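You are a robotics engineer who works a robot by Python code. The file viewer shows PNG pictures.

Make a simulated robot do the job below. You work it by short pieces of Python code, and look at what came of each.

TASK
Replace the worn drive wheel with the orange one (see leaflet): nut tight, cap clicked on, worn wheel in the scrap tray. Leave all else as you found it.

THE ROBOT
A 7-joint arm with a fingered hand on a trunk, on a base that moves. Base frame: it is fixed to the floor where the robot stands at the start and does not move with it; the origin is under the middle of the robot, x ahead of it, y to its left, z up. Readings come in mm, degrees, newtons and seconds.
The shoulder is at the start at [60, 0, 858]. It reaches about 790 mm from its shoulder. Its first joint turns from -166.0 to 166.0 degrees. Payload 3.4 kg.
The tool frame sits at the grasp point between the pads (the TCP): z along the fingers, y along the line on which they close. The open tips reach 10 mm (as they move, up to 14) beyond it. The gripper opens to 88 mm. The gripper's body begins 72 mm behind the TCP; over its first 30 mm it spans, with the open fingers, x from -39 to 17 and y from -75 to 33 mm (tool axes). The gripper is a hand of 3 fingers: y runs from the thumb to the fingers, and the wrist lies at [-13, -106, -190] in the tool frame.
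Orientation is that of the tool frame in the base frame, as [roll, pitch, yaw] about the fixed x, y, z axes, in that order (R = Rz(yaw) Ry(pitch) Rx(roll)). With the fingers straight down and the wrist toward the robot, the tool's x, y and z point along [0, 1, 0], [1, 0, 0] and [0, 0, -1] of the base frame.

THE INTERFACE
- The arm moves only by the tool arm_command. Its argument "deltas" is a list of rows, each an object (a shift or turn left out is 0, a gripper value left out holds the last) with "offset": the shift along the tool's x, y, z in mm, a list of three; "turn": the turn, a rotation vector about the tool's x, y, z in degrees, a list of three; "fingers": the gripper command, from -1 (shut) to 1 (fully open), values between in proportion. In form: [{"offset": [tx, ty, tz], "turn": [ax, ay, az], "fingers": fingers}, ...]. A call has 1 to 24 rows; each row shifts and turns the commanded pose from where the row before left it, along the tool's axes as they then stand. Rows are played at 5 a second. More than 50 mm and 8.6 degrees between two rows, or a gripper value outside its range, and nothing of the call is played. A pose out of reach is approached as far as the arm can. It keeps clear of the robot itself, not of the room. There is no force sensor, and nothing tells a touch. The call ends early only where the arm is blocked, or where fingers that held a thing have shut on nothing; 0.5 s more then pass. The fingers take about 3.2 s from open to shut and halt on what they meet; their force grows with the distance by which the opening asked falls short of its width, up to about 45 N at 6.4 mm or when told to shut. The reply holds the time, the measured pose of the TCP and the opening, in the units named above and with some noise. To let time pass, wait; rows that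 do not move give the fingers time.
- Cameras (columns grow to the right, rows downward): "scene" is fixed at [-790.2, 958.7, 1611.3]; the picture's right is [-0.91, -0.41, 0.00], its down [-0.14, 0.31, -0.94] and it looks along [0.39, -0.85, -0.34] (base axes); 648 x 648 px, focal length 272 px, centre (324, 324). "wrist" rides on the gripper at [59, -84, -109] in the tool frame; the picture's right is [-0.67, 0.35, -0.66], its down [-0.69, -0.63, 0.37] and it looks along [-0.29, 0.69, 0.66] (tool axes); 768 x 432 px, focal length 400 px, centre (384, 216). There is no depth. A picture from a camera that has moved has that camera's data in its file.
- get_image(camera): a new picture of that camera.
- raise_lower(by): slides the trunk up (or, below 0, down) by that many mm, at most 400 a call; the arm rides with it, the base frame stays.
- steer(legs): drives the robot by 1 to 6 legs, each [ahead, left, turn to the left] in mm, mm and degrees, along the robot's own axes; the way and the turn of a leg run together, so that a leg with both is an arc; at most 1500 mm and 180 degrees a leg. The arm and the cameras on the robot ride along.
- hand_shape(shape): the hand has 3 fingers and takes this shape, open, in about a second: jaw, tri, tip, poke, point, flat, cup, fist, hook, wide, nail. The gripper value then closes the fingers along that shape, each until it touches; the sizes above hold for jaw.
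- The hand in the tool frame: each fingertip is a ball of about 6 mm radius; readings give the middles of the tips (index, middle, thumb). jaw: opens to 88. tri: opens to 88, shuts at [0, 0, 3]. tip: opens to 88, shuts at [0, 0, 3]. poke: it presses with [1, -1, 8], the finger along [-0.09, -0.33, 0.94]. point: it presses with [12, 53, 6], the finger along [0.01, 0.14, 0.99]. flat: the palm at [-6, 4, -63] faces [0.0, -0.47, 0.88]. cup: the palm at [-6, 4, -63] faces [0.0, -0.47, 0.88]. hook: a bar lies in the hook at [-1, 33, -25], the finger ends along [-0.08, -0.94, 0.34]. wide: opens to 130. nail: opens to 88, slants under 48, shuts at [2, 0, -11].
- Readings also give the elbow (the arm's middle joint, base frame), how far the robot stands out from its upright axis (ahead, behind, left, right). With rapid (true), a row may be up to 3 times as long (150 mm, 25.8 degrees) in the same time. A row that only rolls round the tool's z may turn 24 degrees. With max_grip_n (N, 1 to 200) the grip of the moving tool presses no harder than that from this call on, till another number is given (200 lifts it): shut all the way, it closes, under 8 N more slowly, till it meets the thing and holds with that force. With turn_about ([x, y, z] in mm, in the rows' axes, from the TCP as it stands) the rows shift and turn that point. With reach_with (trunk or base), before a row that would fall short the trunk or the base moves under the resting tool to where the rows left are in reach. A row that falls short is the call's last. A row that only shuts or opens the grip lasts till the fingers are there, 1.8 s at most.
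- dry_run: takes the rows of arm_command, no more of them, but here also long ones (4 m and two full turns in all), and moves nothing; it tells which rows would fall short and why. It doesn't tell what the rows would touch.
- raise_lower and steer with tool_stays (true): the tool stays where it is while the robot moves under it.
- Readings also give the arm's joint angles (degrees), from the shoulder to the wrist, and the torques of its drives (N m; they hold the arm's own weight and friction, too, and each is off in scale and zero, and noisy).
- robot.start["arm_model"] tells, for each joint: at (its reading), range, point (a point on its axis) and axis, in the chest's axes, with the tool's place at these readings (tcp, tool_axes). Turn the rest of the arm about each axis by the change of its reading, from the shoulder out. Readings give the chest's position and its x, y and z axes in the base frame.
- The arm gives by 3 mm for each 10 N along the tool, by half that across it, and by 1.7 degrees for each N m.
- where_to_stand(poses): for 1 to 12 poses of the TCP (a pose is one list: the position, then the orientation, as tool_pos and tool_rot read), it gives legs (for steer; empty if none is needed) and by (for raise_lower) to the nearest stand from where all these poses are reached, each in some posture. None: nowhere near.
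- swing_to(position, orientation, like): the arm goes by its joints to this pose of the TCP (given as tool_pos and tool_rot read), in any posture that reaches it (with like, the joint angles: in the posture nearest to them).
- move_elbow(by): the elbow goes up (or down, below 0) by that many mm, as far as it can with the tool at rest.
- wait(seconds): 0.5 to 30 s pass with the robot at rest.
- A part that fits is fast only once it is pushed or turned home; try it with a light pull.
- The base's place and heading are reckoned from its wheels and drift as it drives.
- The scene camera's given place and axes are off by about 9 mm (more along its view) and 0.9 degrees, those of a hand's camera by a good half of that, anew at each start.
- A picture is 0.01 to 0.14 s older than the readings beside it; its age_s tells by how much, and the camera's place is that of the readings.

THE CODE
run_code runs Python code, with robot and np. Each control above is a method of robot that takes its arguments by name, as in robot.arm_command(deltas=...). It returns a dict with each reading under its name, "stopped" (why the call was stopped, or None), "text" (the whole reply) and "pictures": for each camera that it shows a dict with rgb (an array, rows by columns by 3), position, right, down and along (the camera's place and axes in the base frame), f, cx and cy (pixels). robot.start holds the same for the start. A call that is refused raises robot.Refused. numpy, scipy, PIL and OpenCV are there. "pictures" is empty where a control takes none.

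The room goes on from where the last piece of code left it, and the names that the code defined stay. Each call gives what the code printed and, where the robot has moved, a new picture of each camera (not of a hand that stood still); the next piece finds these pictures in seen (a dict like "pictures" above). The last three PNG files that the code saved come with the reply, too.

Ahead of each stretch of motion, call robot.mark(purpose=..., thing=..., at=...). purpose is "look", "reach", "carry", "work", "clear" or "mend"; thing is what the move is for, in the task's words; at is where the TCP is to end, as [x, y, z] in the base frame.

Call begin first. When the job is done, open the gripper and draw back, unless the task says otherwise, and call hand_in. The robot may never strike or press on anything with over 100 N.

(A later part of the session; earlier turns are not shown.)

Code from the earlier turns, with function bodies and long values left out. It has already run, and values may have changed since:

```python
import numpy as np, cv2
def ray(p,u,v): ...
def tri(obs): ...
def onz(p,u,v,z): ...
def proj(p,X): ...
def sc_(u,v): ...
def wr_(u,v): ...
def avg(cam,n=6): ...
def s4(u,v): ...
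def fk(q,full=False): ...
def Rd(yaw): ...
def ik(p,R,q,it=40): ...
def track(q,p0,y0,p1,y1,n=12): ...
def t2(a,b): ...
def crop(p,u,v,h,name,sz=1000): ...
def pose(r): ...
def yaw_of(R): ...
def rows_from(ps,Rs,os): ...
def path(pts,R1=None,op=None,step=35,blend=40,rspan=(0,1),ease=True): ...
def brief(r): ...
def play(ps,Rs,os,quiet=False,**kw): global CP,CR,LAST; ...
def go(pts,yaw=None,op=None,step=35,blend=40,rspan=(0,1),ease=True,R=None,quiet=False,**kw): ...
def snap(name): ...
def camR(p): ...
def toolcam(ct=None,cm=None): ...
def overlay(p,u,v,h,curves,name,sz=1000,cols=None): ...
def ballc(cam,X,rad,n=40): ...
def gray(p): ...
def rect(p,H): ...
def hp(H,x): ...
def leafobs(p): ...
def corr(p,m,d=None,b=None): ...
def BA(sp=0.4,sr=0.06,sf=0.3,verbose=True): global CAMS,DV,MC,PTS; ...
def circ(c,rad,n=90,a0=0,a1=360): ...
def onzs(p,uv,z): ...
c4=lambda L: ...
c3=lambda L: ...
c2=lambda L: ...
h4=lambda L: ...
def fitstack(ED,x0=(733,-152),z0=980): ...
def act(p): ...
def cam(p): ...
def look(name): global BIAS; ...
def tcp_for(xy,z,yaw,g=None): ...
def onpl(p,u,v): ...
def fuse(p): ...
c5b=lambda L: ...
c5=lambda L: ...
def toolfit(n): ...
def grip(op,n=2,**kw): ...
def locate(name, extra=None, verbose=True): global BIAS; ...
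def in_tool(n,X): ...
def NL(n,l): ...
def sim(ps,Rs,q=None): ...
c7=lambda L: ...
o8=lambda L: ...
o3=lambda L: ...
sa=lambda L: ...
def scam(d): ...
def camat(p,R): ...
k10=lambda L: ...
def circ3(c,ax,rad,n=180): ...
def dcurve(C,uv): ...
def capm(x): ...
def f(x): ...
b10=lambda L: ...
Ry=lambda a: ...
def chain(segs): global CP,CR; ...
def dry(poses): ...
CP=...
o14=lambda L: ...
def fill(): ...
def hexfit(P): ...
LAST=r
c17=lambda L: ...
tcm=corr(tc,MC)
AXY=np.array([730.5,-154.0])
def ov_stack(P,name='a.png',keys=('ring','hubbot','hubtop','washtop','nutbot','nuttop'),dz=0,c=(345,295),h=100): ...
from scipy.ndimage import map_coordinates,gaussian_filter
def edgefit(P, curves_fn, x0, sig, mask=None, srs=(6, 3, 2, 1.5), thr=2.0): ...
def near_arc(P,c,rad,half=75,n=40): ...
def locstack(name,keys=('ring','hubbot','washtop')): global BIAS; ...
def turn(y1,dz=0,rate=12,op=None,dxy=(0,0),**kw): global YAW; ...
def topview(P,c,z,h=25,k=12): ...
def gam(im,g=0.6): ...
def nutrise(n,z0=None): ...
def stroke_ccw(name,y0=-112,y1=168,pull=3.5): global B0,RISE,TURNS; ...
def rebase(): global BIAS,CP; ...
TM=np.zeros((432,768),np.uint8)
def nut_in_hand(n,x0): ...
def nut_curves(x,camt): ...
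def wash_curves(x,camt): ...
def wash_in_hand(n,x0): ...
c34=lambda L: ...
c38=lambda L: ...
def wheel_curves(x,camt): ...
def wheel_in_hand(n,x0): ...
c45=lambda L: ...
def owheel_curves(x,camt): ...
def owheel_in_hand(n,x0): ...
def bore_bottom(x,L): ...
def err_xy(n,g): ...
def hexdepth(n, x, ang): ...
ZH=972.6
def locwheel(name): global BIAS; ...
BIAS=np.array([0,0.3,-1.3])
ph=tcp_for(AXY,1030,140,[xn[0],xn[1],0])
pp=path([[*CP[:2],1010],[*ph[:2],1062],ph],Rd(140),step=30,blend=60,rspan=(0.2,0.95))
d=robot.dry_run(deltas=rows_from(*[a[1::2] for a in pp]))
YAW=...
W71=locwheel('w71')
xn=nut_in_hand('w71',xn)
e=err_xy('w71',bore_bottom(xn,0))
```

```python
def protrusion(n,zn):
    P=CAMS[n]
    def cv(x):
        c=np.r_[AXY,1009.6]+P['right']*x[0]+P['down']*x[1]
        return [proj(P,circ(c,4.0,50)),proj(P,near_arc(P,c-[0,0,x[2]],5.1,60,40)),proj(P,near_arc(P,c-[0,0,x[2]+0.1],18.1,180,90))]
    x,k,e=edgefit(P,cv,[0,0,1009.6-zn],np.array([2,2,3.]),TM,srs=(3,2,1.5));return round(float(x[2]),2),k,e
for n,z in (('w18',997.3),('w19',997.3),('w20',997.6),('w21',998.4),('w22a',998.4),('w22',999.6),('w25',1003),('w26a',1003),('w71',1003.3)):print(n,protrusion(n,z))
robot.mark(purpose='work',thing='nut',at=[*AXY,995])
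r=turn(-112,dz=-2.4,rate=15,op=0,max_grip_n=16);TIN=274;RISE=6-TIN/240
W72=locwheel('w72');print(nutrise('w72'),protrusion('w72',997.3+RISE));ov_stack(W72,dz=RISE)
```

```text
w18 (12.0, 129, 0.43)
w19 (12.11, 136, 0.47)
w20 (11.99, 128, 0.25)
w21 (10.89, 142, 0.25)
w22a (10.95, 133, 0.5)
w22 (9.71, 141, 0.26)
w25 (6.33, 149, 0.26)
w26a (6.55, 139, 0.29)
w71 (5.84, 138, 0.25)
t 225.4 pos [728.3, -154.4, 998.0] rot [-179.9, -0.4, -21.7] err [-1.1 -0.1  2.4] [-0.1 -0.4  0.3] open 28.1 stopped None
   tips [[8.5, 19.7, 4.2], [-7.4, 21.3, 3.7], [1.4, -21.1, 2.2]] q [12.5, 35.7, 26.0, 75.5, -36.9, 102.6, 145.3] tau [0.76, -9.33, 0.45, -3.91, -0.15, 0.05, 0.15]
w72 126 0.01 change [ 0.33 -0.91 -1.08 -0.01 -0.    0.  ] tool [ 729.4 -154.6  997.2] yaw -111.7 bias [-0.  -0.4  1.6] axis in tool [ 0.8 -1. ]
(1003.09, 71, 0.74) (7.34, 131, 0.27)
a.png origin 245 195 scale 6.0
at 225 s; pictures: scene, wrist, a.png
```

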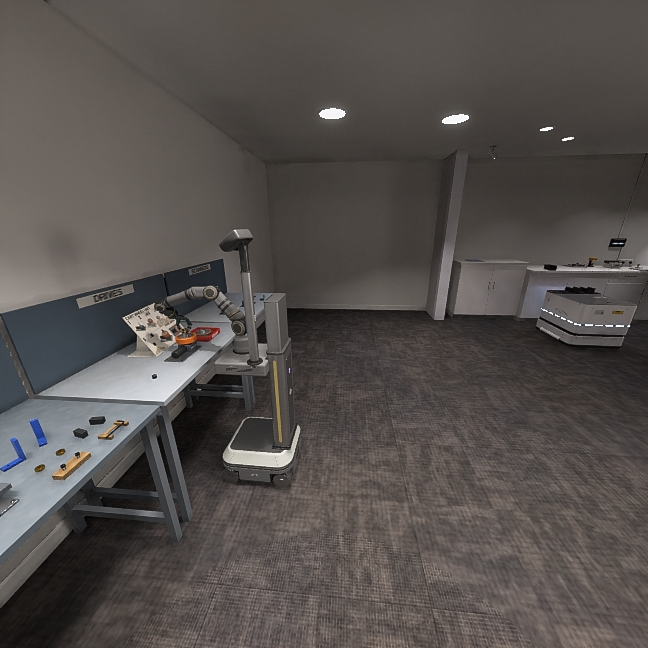

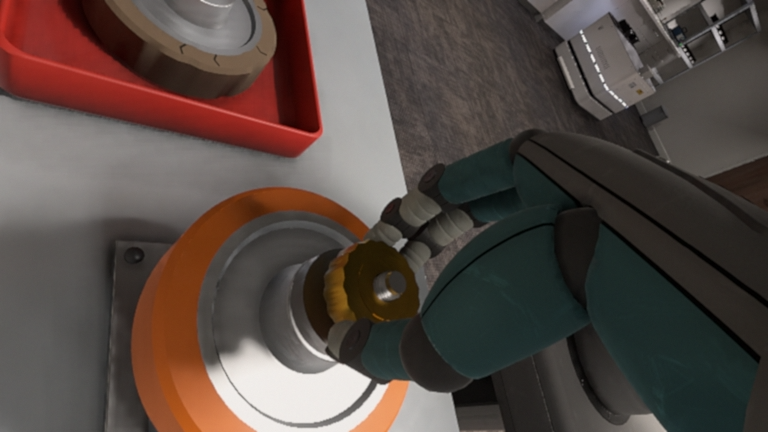

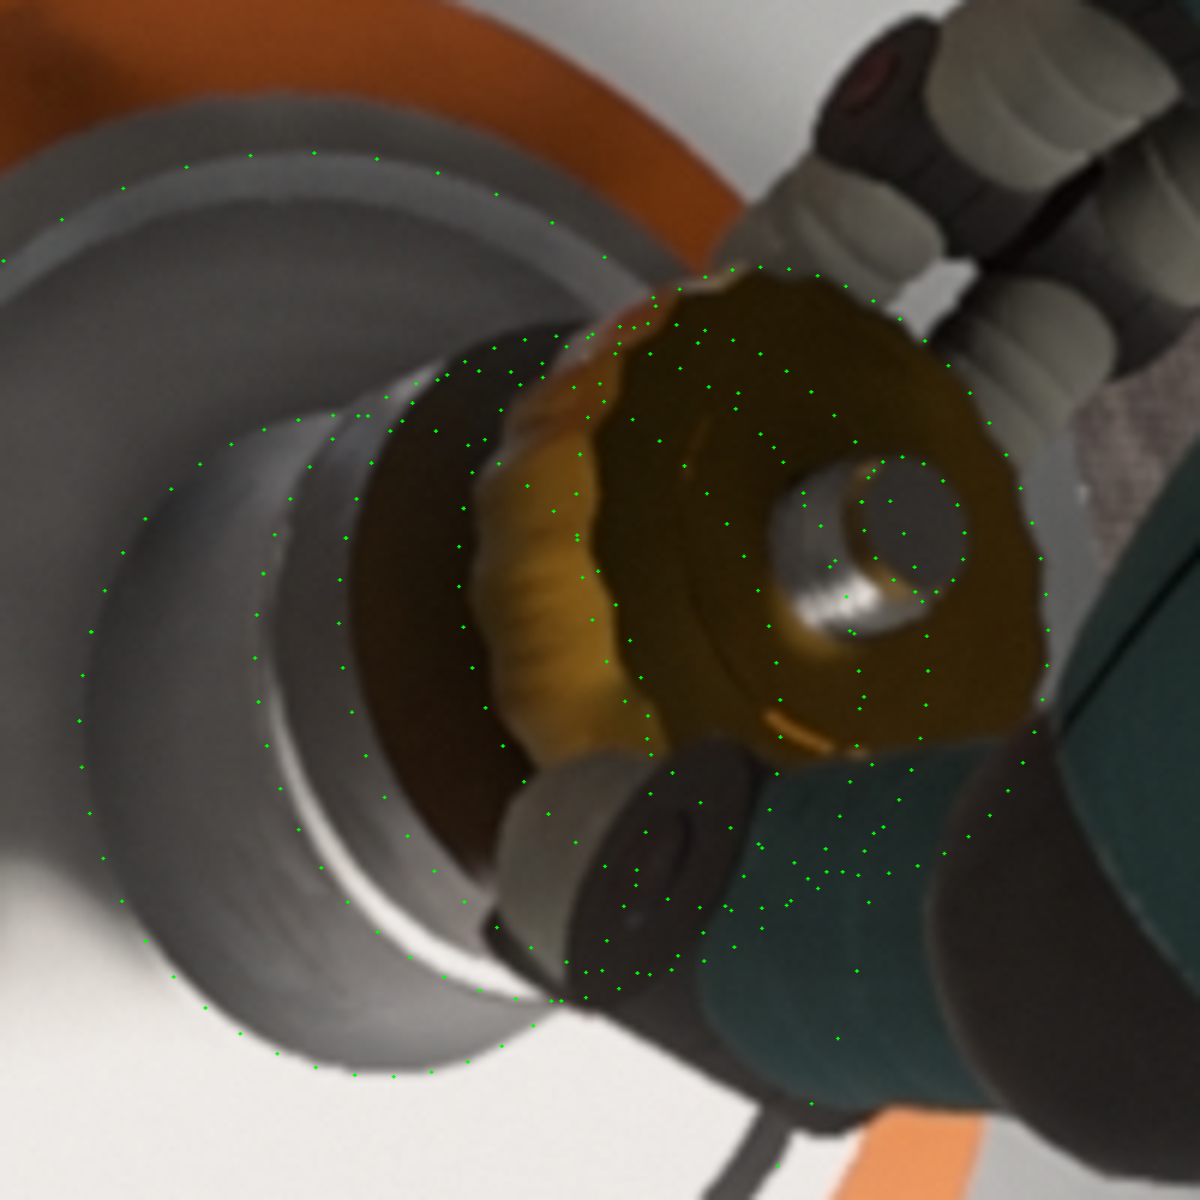

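```python
B0=np.array([0.3,0,-0.8])
def stroke_cw(name,y0=164,y1=-112,force=16):
    global RISE,TIN,B0
    grip(50,1,quiet=True)
    tgt=np.r_[AXY,994.2+RISE]-B0
    turn(y0,dz=tgt[2]-CP[2],dxy=(tgt-CP)[:2],rate=21,op=50,quiet=True)
    assert not LAST['stopped']
    locwheel(name+'a');B0=0.5*(B0+BIAS);print('  before',protrusion(name+'a',997.3+RISE))
    grip(0,2,max_grip_n=force,quiet=True)
    dz=(y1-y0)/240
    turn(y1,dz=dz-0.3,rate=17);TIN+=y0-y1;RISE+=dz
    assert not LAST['stopped']
    P=locwheel(name);ov_stack(P,dz=RISE);z=protrusion(name,997.3+RISE);print('  turned',TIN,'expected',round(12.05-RISE,2),'seen',z)
    return z[0]-12.05+RISE
for i in (73,74,75):
    e=stroke_cw('w%d'%i)
    if abs(e)>0.6:break
```

```text
w73a 118 0.25 change [-0.62 -0.77 -0.03 -0.    0.01  0.  ] tool [ 729.8 -154.6  998.1] yaw 164.1 bias [-0.4 -0.6 -1.7] axis in tool [-0.7 -0.5]
  before (6.98, 137, 0.26)
t 237.4 pos [729.6, -154.6, 998.9] rot [-179.8, 0.2, -22.1] err [-0.6 -0.6  0.5] [ 0.3  0.1 -0.1] open 28.4 stopped None
   tips [[6.7, 19.4, 2.8], [-6.7, 21.2, 2.8], [0.5, -22.0, 3.1]] q [13.4, 36.2, 27.3, 74.9, -37.3, 103.4, 145.5] tau [0.25, -13.35, 1.87, -4.81, 0.01, 0.68, 0.09]
w73 127 0.24 change [ 0.28 -0.77 -1.27 -0.01 -0.    0.  ] tool [ 729.9 -154.8  997.1] yaw -112.1 bias [-0.3 -0.8 -1.3] axis in tool [ 0.2 -1. ]
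a.png origin 245 195 scale 6.0
  turned 550 expected 8.34 seen (8.46, 128, 0.45)
w74a 118 0.24 change [-0.4   0.15 -1.78 -0.    0.    0.  ] tool [ 729.7 -153.7  999.1] yaw 163.8 bias [-0.9  0.  -0. ] axis in tool [ 0.1 -0.9]
  before (8.19, 136, 0.31)
t 248.7 pos [728.9, -154.7, 997.4] rot [-179.9, -0.1, -22.2] err [-1.7 -1.  -0.3] [ 0.1 -0.1 -0.2] open 28.4 stopped None
   tips [[8.6, 19.7, 2.6], [-7.7, 20.4, 3.7], [-1.0, -23.3, 2.8]] q [12.9, 36.0, 26.5, 74.9, -36.9, 103.2, 145.5] tau [0.24, -11.41, 1.43, -5.62, -0.32, -0.27, 0.17]
w74 125 0.01 change [ 0.17 -0.59 -0.88 -0.   -0.    0.  ] tool [ 729.2 -154.8  997.3] yaw -112.2 bias [-1.3 -1.1 -0.4] axis in tool [ 0.9 -1.2]
a.png origin 245 195 scale 6.0
  turned 826 expected 9.49 seen (8.91, 117, 0.21)
w75a 123 0.24 change [-0.67 -0.8  -1.51 -0.    0.    0.  ] tool [ 730.  -153.4  998. ] yaw 163.8 bias [-1.   0.5  0.6] axis in tool [ 0.4 -0.6]
  before (9.45, 147, 0.48)
t 260.4 pos [728.7, -153.5, 996.4] rot [-179.8, -0.4, -22.5] err [-2.3  0.4  0.4] [ 0.  -0.4 -0.5] open 28.3 stopped None
   tips [[7.2, 21.1, 2.9], [-8.1, 20.1, 3.8], [0.8, -22.3, 2.1]] q [13.2, 36.1, 27.0, 75.4, -37.0, 102.8, 146.3] tau [-0.49, -10.36, 1.67, -4.7, 0.24, -0.14, 0.09]
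w75 126 0.03 change [ 0.26 -1.02 -0.84 -0.   -0.    0.  ] tool [ 729.  -154.6  995.4] yaw -112.5 bias [-2.  -0.7 -0.5] axis in tool [ 1.2 -1.1]
a.png origin 245 195 scale 6.0
  turned 1102 expected 10.64 seen (10.62, 134, 0.45)
at 260 s; pictures: scene, wrist, a.png
```

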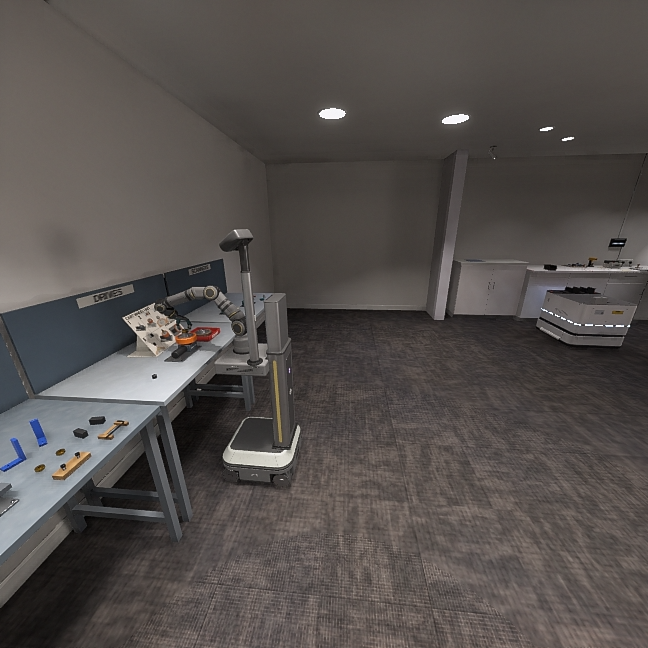

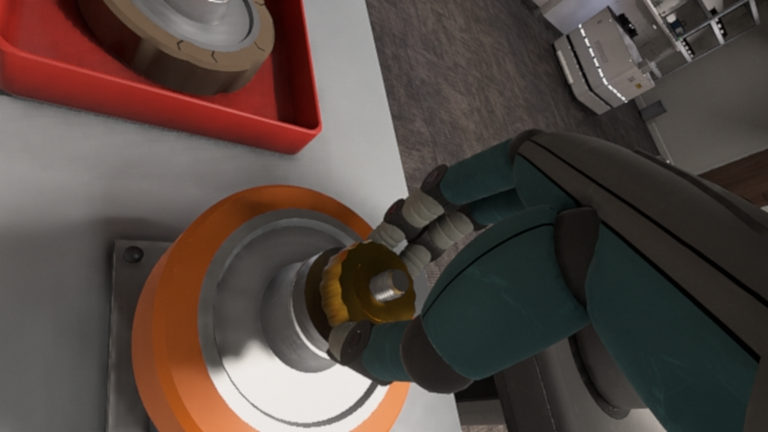

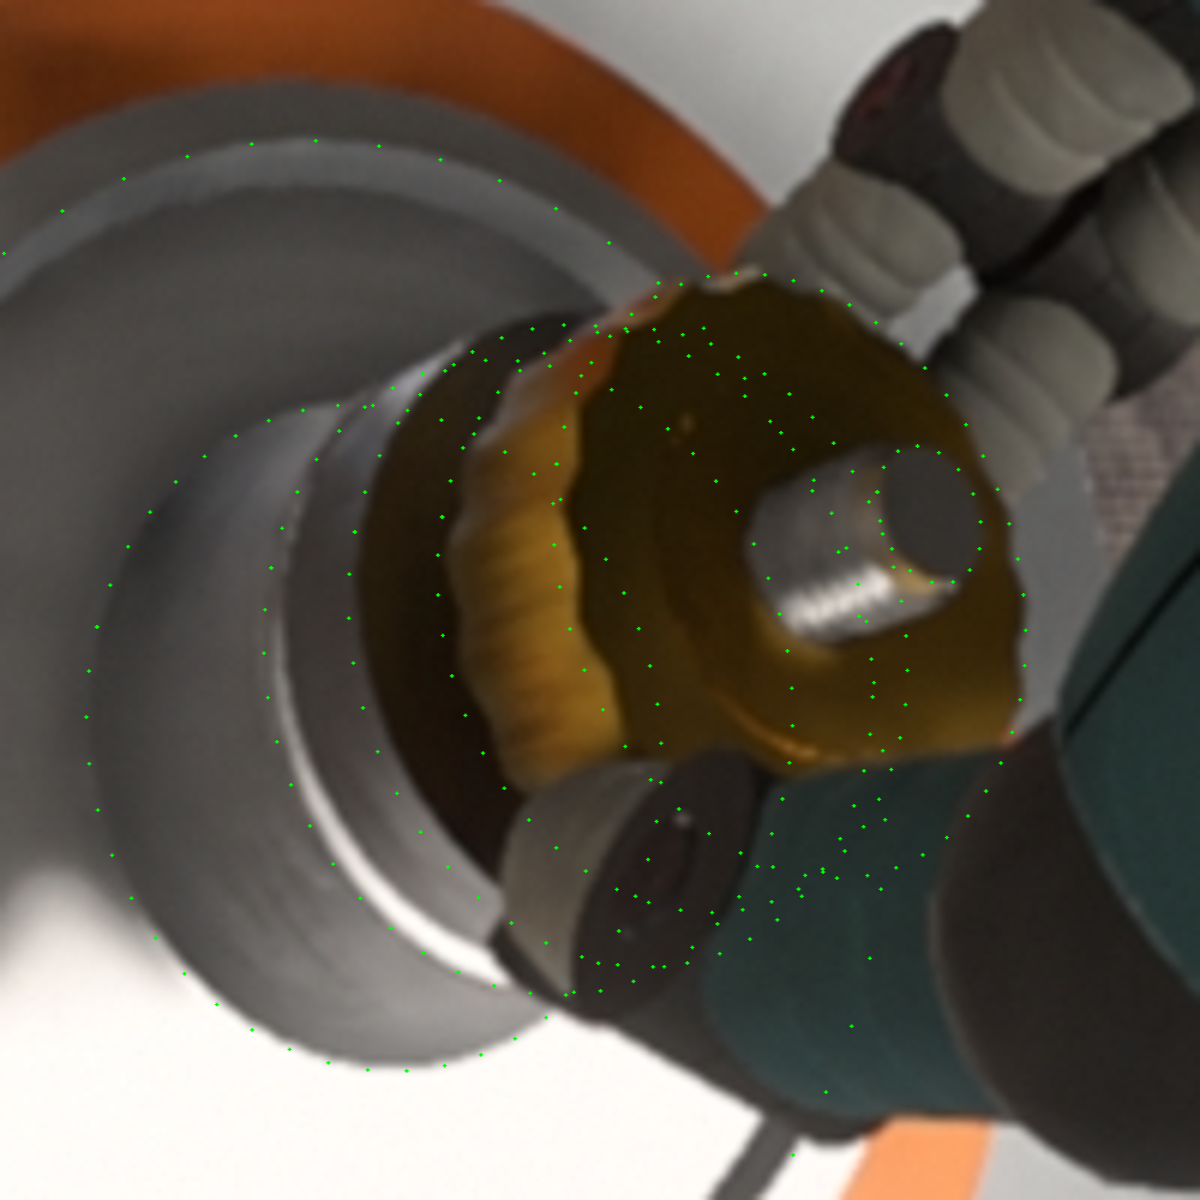

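```python
B0=np.array([-1.3,-0.1,0.2])
e=stroke_cw('w76',force=18)
def lobe_phase(n,zn):
    # phase (deg, mod 20) of the knurl in the base frame
    P=CAMS[n]
    def cv(x):
        c=np.r_[AXY,zn]+P['right']*x[0]+P['down']*x[1];return [proj(P,near_arc(P,c,18.1,180,120))]
    x,_,_=edgefit(P,cv,[0,0],np.array([2,2.]),TM,srs=(4,3,2))
    c=np.r_[AXY,zn]+P['right']*x[0]+P['down']*x[1]
    th=np.radians(np.arange(0,360,1.));rs=np.arange(16.6,19.7,0.05)
    X=c+rs[None,:,None]*np.stack([np.cos(th),np.sin(th),0*th],-1)[:,None];U=proj(P,X)
    V=np.stack([map_coordinates(gaussian_filter(P['rgb'][...,k].astype(float),0.6),[U[...,1]-.5,U[...,0]-.5],order=3) for k in range(3)],-1)
    G=np.sqrt((np.gradient(V,axis=1)**2).sum(-1));j=G.argmax(1);ok=(TM[U[:,30,1].astype(int),U[:,30,0].astype(int)]==0)&(j>1)&(j<len(rs)-2)
    rr=rs[j];rr=rr-gaussian_filter(rr*ok,8,mode='wrap')/np.maximum(gaussian_filter(ok*1.,8,mode='wrap'),1e-3)
    z=(rr*np.exp(18j*th))[ok].mean();return round(float(np.degrees(np.angle(z))/18%20),1),round(float(2*abs(z)),2)
for n,z in (('w18',997.3),('w19',997.3),('w20',997.6),('w21',998.4),('w22',999.6),('w75',998.7),('w76a',998.7),('w76',997.6)):print(n,lobe_phase(n,z))
```

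```text
w76a 126 0.24 change [ 0.16  0.36 -0.13 -0.    0.   -0.  ] tool [ 731.1 -153.4  995. ] yaw 163.7 bias [-0.7  0.5 -0.4] axis in tool [0.7 0.4]
  before (10.47, 140, 0.26)
t 271.8 pos [730.2, -152.9, 994.2] rot [-179.7, -0.2, -22.3] err [-1.6  1.   0.2] [ 0.2 -0.3 -0.3] open 28.7 stopped None
   tips [[6.8, 22.0, 2.9], [-8.5, 19.8, 3.1], [0.3, -21.6, 2.0]] q [13.4, 36.5, 27.2, 75.1, -37.2, 102.9, 146.2] tau [-0.12, -12.88, 1.74, -6.93, -0.63, -0.52, 0.25]
w76 126 0.05 change [-0.82 -0.63 -0.73 -0.   -0.    0.  ] tool [ 729.5 -154.4  993.9] yaw -112.4 bias [-2.3 -0.5 -0. ] axis in tool [ 0.8 -0.8]
a.png origin 245 195 scale 6.0
  turned 1378 expected 11.79 seen (12.17, 136, 0.45)
w18 (9.7, 0.33)
w19 (9.8, 0.33)
w20 (19.0, 0.31)
w21 (15.7, 0.28)
w22 (4.0, 0.28)
w75 (9.0, 0.31)
w76a (8.4, 0.33)
w76 (13.3, 0.23)
at 272 s; pictures: scene, wrist, a.png
```

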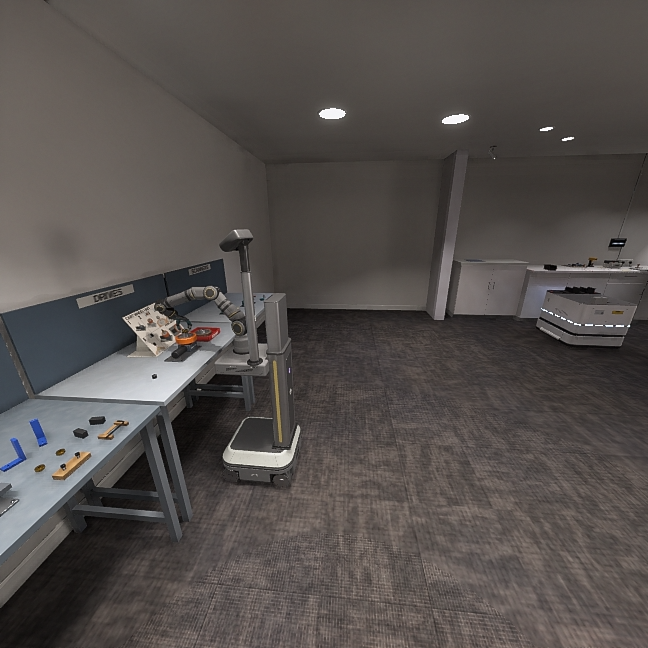

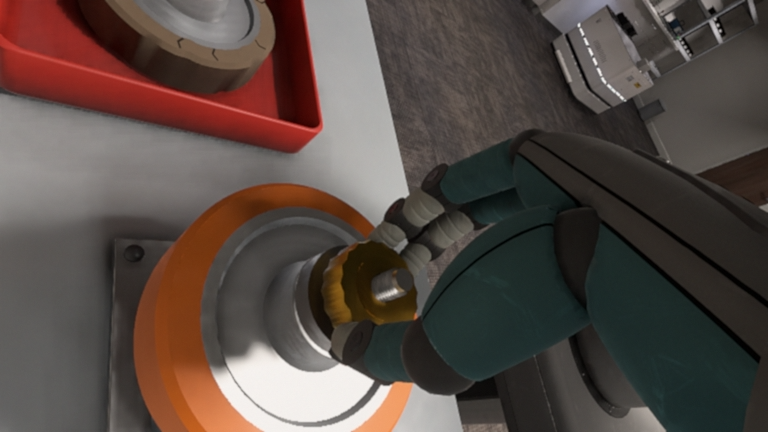

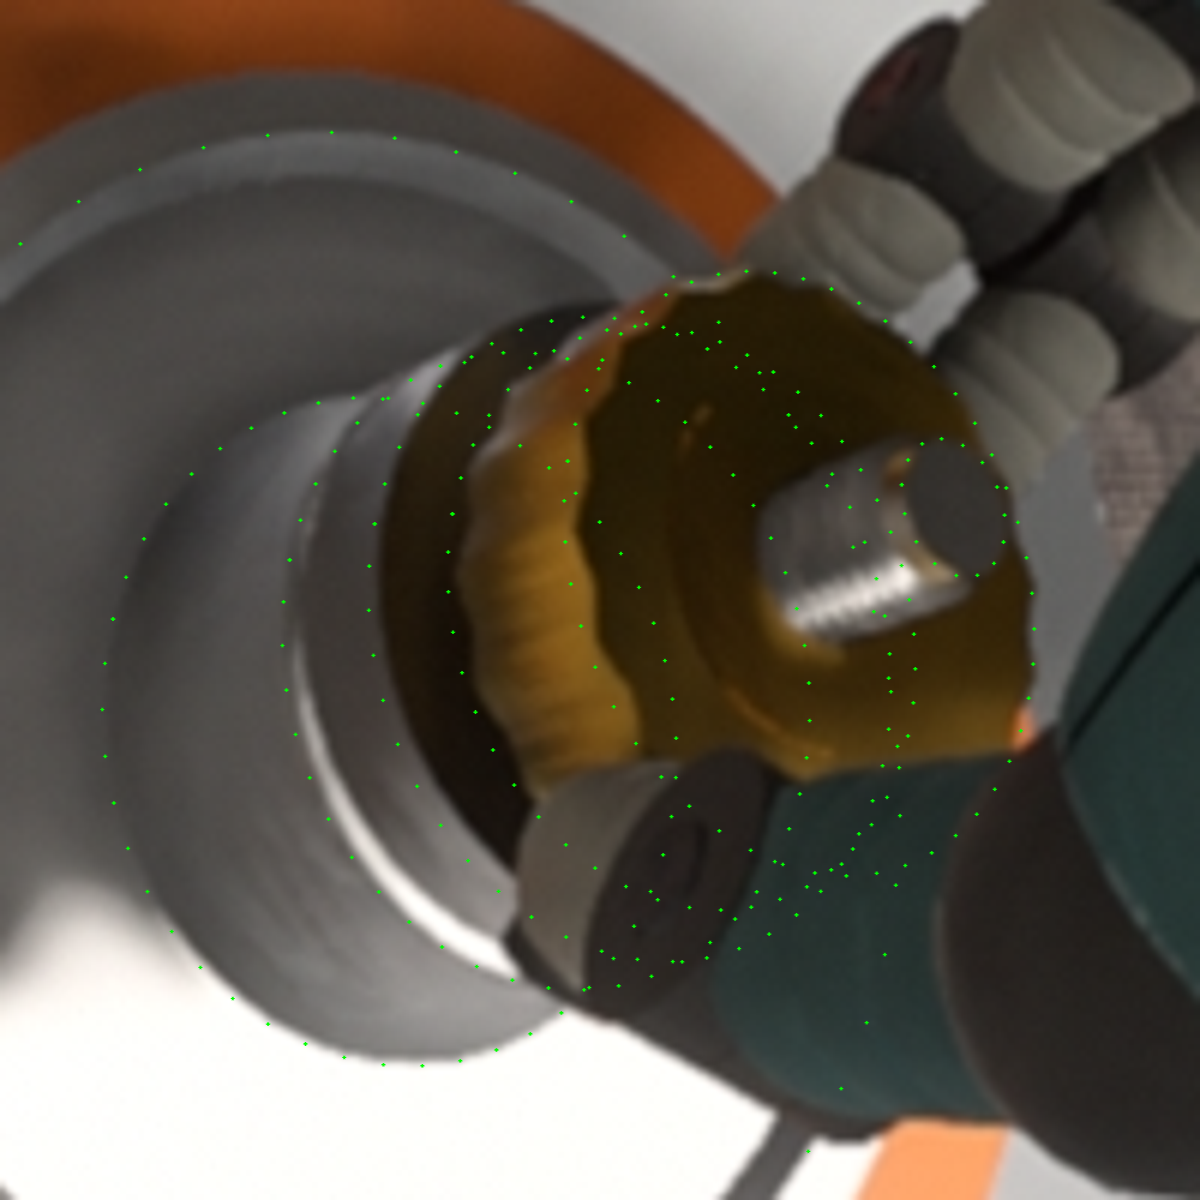

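```python
grip(50,1,quiet=True)
tgt=np.r_[AXY,994.2]-np.array([-1.2,0.1,-0.2])
turn(110,dz=tgt[2]-CP[2],dxy=(tgt-CP)[:2],rate=21,op=50)
locwheel('w77a');ph0=lobe_phase('w77a',997.5)[0];print(ph0,protrusion('w77a',997.5))
grip(0,2,max_grip_n=24)
locwheel('w77b');ph0=lobe_phase('w77b',997.5)[0];print(ph0)
LAG=0
def tight_step(name,dy):
    global ph0,LAG,TIN
    turn(YAW-dy,dz=-dy/480,rate=7);TIN+=dy
    P=locwheel(name);ph=lobe_phase(name,997.3);lag=(ph[0]-(ph0-dy)+3)%20-3;ph0=ph[0];LAG+=lag
    print('  turned',TIN,'phase',ph,'lag',round(lag,1),'total lag',round(LAG,1),protrusion(name,997.3));ov_stack(P)
    return lag
for i,dy in enumerate((30,14,14,14,14,14)):
    tight_step('w78_%d'%i,dy)
    if LAG>6 or LAST['stopped']:break
```

```text
t 276.6 pos [730.0, -152.4, 993.4] rot [179.8, 0.3, -160.2] err [-1.7  1.7 -1. ] [ 0.3 -0.2 -0.2] open 48.9 stopped None
   tips [[7.0, 31.5, 3.2], [-7.3, 30.4, 2.5], [0.2, -32.3, 1.5]] q [44.7, 33.7, 35.2, 82.1, 17.6, 79.4, -108.9] tau [0.62, -11.51, 2.17, -4.82, 0.43, 0.15, 0.13]
w77a 127 0.23 change [-0.11 -0.46 -0.99  0.    0.    0.  ] tool [ 730.5 -153.5  993.7] yaw 109.9 bias [-1.2  0.6 -0.7] axis in tool [ 0.1 -0.5]
12.4 (11.91, 137, 0.27)
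t 278.3 pos [729.8, -152.4, 993.4] rot [179.7, 0.2, -160.2] err [-1.9  1.7 -1. ] [ 0.4 -0.1 -0.2] open 27.0 stopped None
   tips [[7.6, 19.3, 3.4], [-6.6, 19.9, 3.1], [1.1, -22.0, 2.0]] q [44.7, 33.6, 35.2, 82.2, 17.7, 79.3, -108.8] tau [0.41, -11.44, 2.09, -5.49, 0.42, 0.02, 0.08]
w77b 127 0.0 change [ 0.11 -0.52 -0.37 -0.   -0.   -0.  ] tool [ 730.3 -153.5  993.7] yaw 109.7 bias [-1.4  0.6 -0.7] axis in tool [ 0.  -0.5]
12.3
t 279.9 pos [729.9, -152.4, 993.2] rot [179.8, 0.1, 170.0] err [-1.8  1.7 -1.1] [ 0.2 -0.1  0. ] open 26.4 stopped None
   tips [[7.6, 19.3, 3.4], [-6.6, 19.9, 3.1], [1.1, -22.0, 2.0]] q [49.1, 21.0, 33.1, 98.7, 29.5, 59.9, -94.1] tau [1.02, -9.36, 0.96, -5.82, 0.42, -0.4, 0.07]
w78_0 127 0.03 change [ 0.11 -0.67  0.27  0.    0.   -0.  ] tool [ 730.7 -153.5  993.7] yaw 80.0 bias [-1.   0.6 -0.6] axis in tool [ 0.1 -0.5]
  turned 1408 phase (5.5, 0.24) lag 3.2 total lag 3.2 (12.13, 137, 0.27)
a.png origin 245 195 scale 6.0
t 280.8 pos [729.8, -152.5, 993.1] rot [179.9, 0.0, 156.0] err [-1.9  1.6 -1.2] [ 0.1 -0.   0. ] open 26.3 stopped None
   tips [[7.6, 19.3, 3.4], [-6.6, 19.9, 3.1], [-0.9, -21.7, 2.0]] q [49.5, 14.9, 32.1, 105.8, 34.3, 50.8, -86.3] tau [1.42, -8.44, 0.07, -5.47, 0.16, -0.47, 0.12]
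w78_1 127 0.24 change [ 0.27 -1.06  0.29  0.01 -0.   -0.  ] tool [ 730.7 -153.8  993.8] yaw 65.9 bias [-1.   0.3 -0.5] axis in tool [ 0.1 -0.3]
  turned 1422 phase (11.6, 0.26) lag 0.1 total lag 3.3 (12.13, 143, 0.28)
a.png origin 245 195 scale 6.0
t 281.6 pos [729.5, -152.4, 994.8] rot [179.8, -0.1, 141.9] err [-2.2  1.7  0.5] [ 0.2 -0.  -0.1] open 25.0 stopped None
   tips [[7.8, 18.2, 3.9], [-6.2, 20.3, 3.2], [-2.0, -21.8, 1.9]] q [48.3, 9.3, 31.1, 112.0, 37.1, 41.8, -76.2] tau [1.45, -8.02, -0.43, -6.51, 0.31, -1.17, 0.15]
w78_2 125 0.0 change [ 0.05 -0.44 -0.33  0.    0.   -0.  ] tool [ 730.1 -153.4  994.1] yaw 52.0 bias [-1.6  0.7 -0.2] axis in tool [-0.7 -0.3]
  turned 1436 phase (2.7, 0.32) lag 5.1 total lag 8.4 (12.14, 132, 0.27)
a.png origin 245 195 scale 6.0
at 282 s; pictures: scene, wrist, a.png
```

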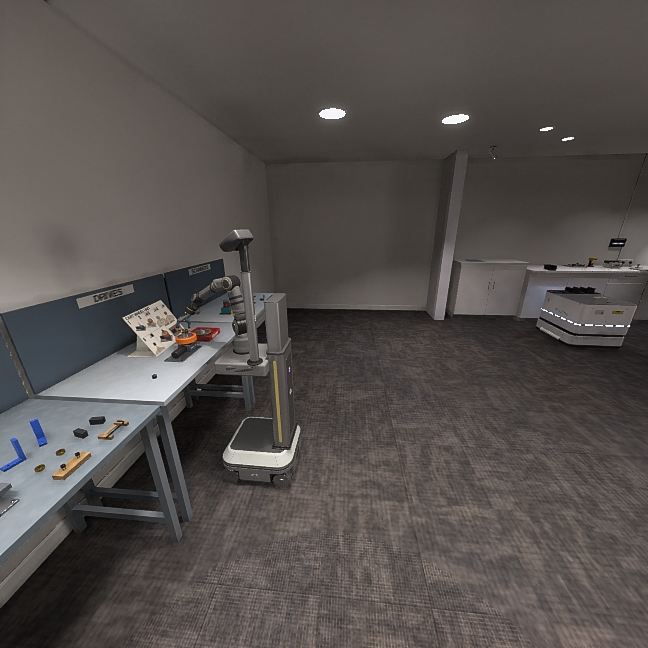

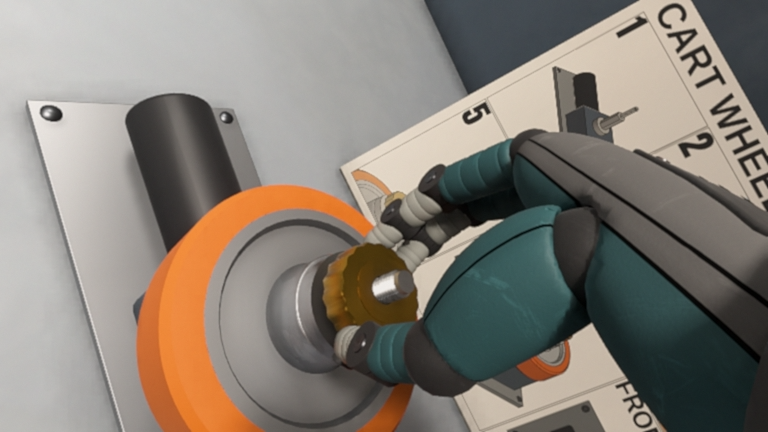

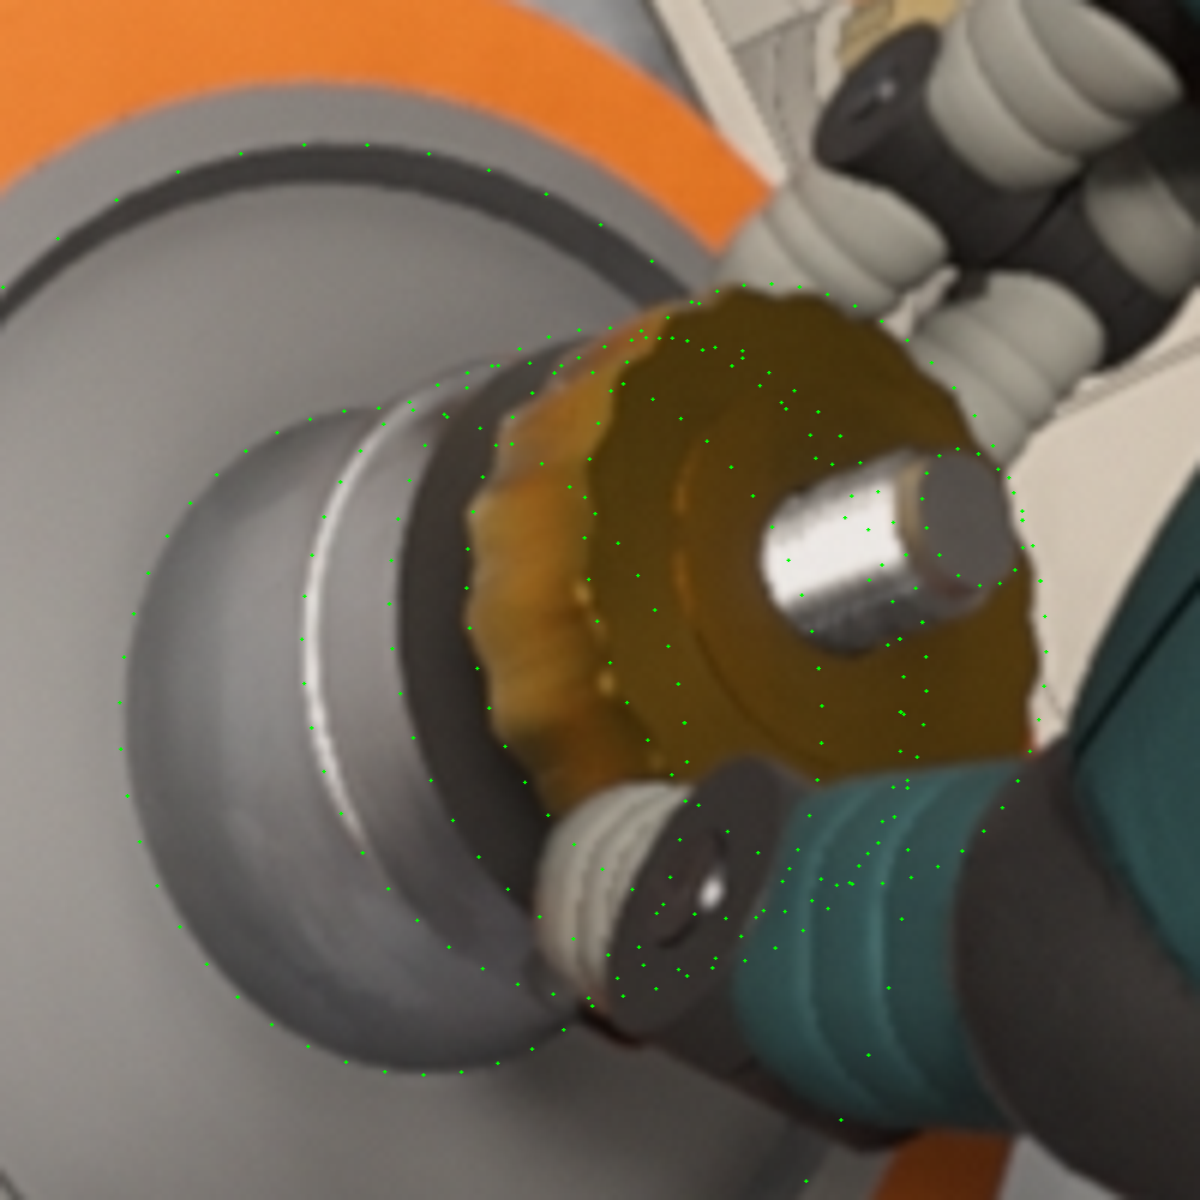

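```python
for i,dy in enumerate((12,12,12)):
    lag=tight_step('w79_%d'%i,dy)
    if lag>10 or LAST['stopped']:break
```

```text
t 282.5 pos [730.5, -151.9, 993.9] rot [179.8, -0.2, 130.4] err [-1.2  2.2 -0.4] [ 0.3 -0.   0.4] open 25.0 stopped None
   tips [[7.8, 18.2, 3.9], [-6.2, 20.3, 3.2], [-2.0, -21.8, 1.9]] q [46.3, 5.3, 30.3, 116.3, 36.6, 34.5, -64.8] tau [2.09, -7.38, -1.51, -6.3, -0.03, -1.41, 0.19]
w79_0 124 0.02 change [ 0.12 -0.38 -0.51  0.   -0.   -0.  ] tool [ 729.7 -152.7  993.8] yaw 40.5 bias [-2.   1.4 -0.4] axis in tool [-1.6 -0.2]
  turned 1448 phase (15.6, 0.34) lag 4.9 total lag 13.3 (12.2, 132, 0.27)
a.png origin 245 195 scale 6.0
t 283.4 pos [730.8, -152.0, 994.2] rot [179.8, -0.3, 118.2] err [-0.9  2.1 -0. ] [ 0.4 -0.   0.2] open 24.6 stopped None
   tips [[9.6, 18.9, 3.9], [-7.8, 20.9, 3.4], [-1.4, -21.0, 2.6]] q [43.4, 2.0, 29.7, 119.6, 30.1, 27.3, -46.6] tau [2.04, -7.73, -1.41, -7.11, 0.06, -1.44, 0.28]
w79_1 123 0.01 change [-0.06 -0.15 -0.16  0.    0.   -0.  ] tool [ 730.  -152.9  994.2] yaw 28.2 bias [-1.7  1.2 -0. ] axis in tool [-1.2 -0.1]
  turned 1460 phase (7.8, 0.29) lag 4.2 total lag 17.5 (12.17, 132, 0.27)
a.png origin 245 195 scale 6.0
t 284.4 pos [730.3, -152.0, 995.8] rot [179.9, 0.1, 106.6] err [-1.4  2.1  1.6] [-0.1 -0.1  0.6] open 24.3 stopped None
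   tips [[6.5, 20.0, 3.2], [-8.1, 19.3, 2.5], [-1.6, -22.3, 1.3]] q [40.5, 0.1, 30.2, 121.4, 13.0, 22.3, -18.8] tau [0.42, -7.11, 0.13, -6.77, 0.34, -1.0, 0.47]
w79_2 126 0.01 change [-0.03 -0.14 -0.34  0.   -0.   -0.  ] tool [ 731.4 -153.9  994.4] yaw 16.5 bias [-0.3  0.2  0.2] axis in tool [ 0.2 -0.9]
  turned 1472 phase (6.3, 0.29) lag 10.5 total lag 28.0 (12.25, 141, 0.27)
a.png origin 245 195 scale 6.0
at 284 s; pictures: scene, wrist, a.png
```

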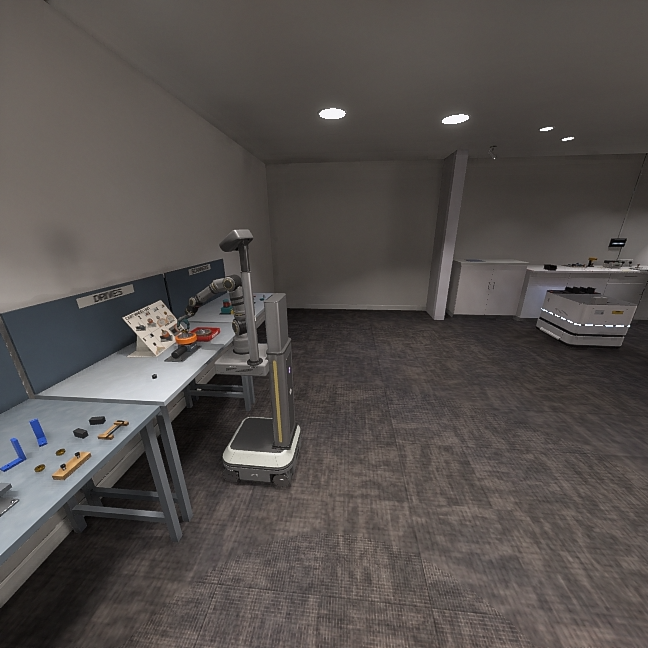

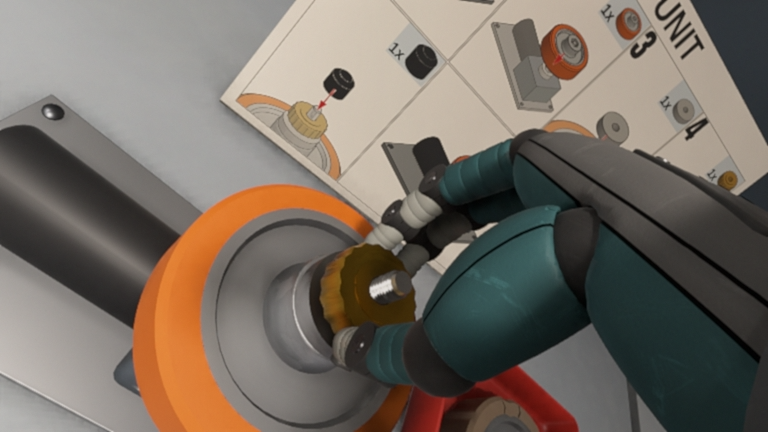

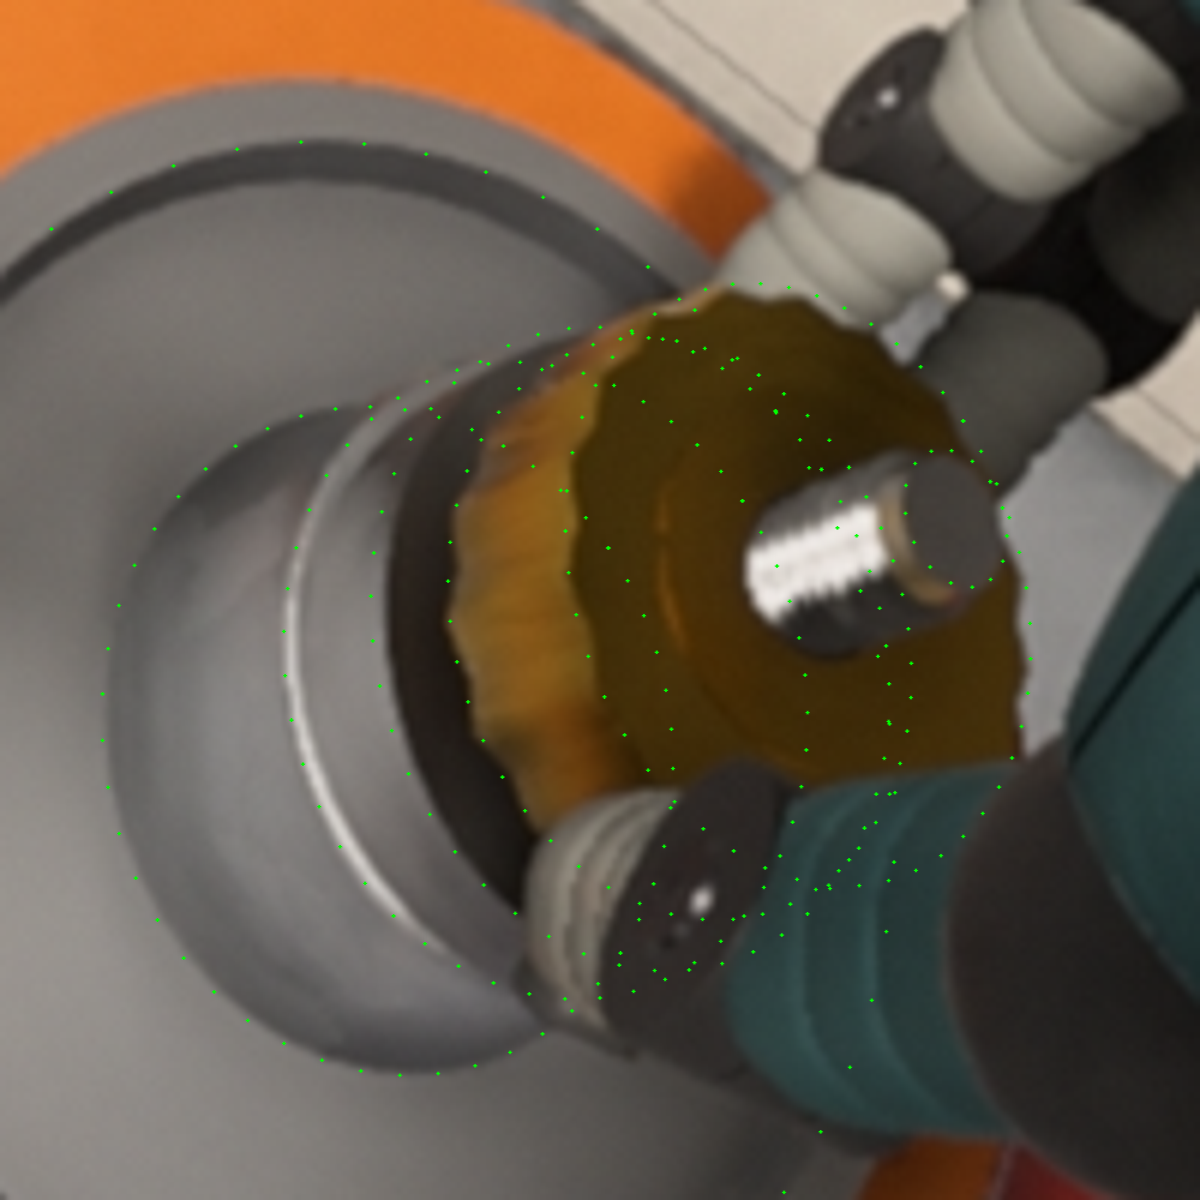

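```python
lag=tight_step('w80',10)
```

```text
t 285.4 pos [732.2, -149.1, 994.5] rot [179.5, 0.2, 96.2] err [0.5 5.  0.3] [-0.1 -0.5  0.2] open 22.3 stopped None
   tips [[5.8, 16.2, 3.4], [-9.2, 18.7, 3.3], [17.2, -7.5, -2.4]] q [39.0, -0.4, 32.5, 121.9, -9.4, 21.4, 13.6] tau [3.15, -6.85, -2.8, -5.27, -0.64, 0.56, -0.15]
w80 117 0.02 change [-0.19 -0.59  0.06  0.   -0.   -0.  ] tool [ 732.1 -150.4  994.5] yaw 6.2 bias [0.4 3.7 0.3] axis in tool [-3.4 -2. ]
  turned 1482 phase (5.2, 0.2) lag 8.9 total lag 36.9 (11.94, 92, 0.43)
a.png origin 245 195 scale 6.0
at 285 s; pictures: scene, wrist, a.png
```

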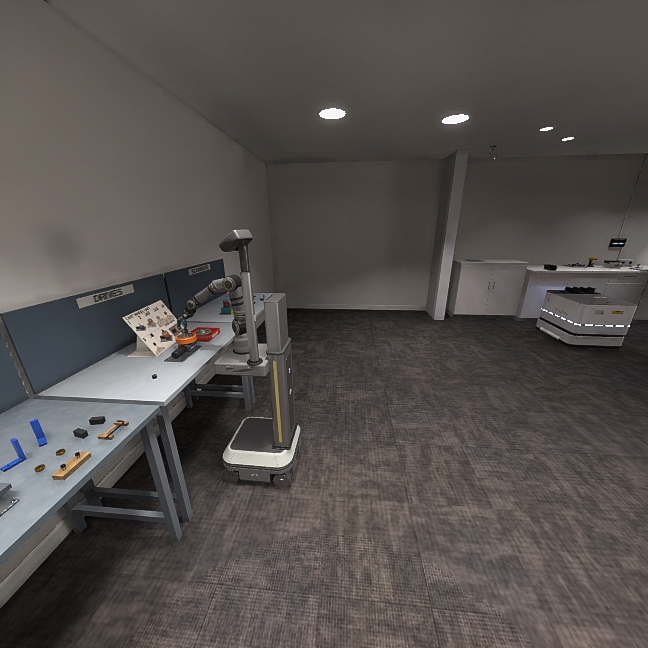

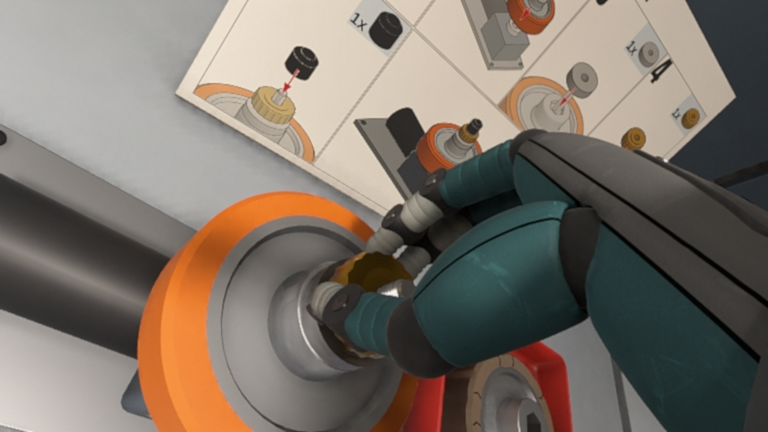

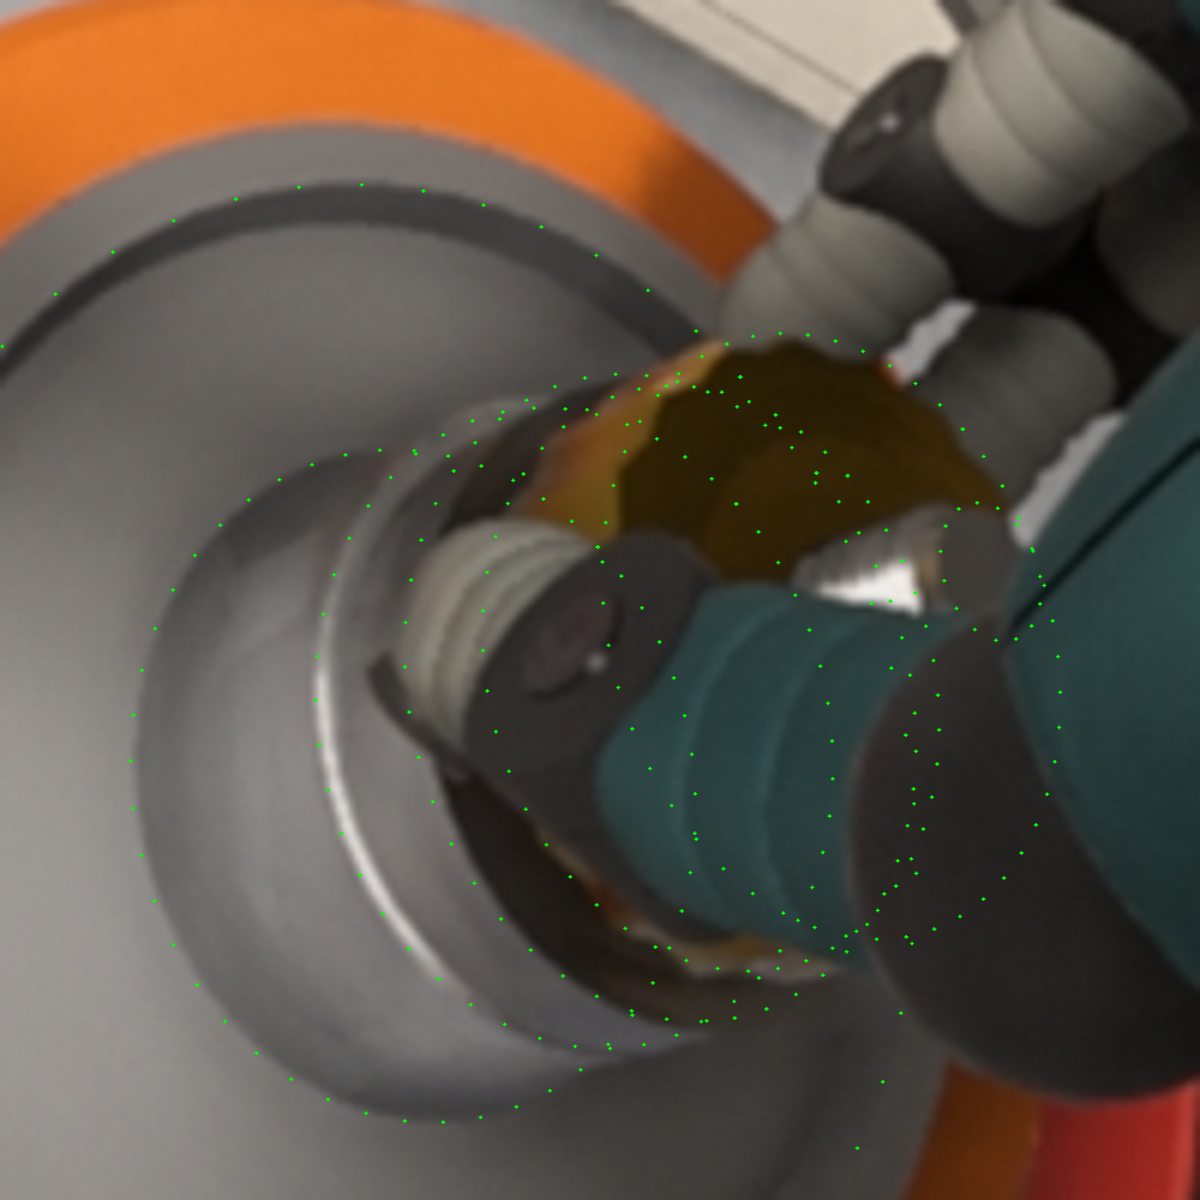

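```python
robot.mark(purpose='clear',thing='nut',at=[*AXY,1050])
r=grip(58,2)
W81=locwheel('w81');print(lobe_phase('w81',997.3),protrusion('w81',997.3));ov_stack(W81)
```

```text
t 287.1 pos [731.3, -152.7, 996.0] rot [179.7, 0.2, 95.8] err [-0.4  1.4  1.8] [-0.2 -0.3 -0.2] open 57.7 stopped None
   tips [[7.5, 35.3, 2.4], [-8.1, 35.4, 3.8], [-0.4, -35.8, 2.2]] q [39.1, -0.7, 32.3, 122.1, -9.3, 21.6, 13.5] tau [0.48, -5.93, 0.29, -5.67, -0.02, -0.42, 0.06]
w81 122 0.02 change [-0.02 -0.22 -0.4   0.   -0.   -0.  ] tool [ 731.5 -153.8  994.8] yaw 5.8 bias [-0.2  0.3  0.6] axis in tool [-0.1 -1. ]
(6.6, 0.3) (12.37, 140, 0.46)
a.png origin 245 195 scale 6.0
at 287 s; pictures: scene, wrist, a.png
```

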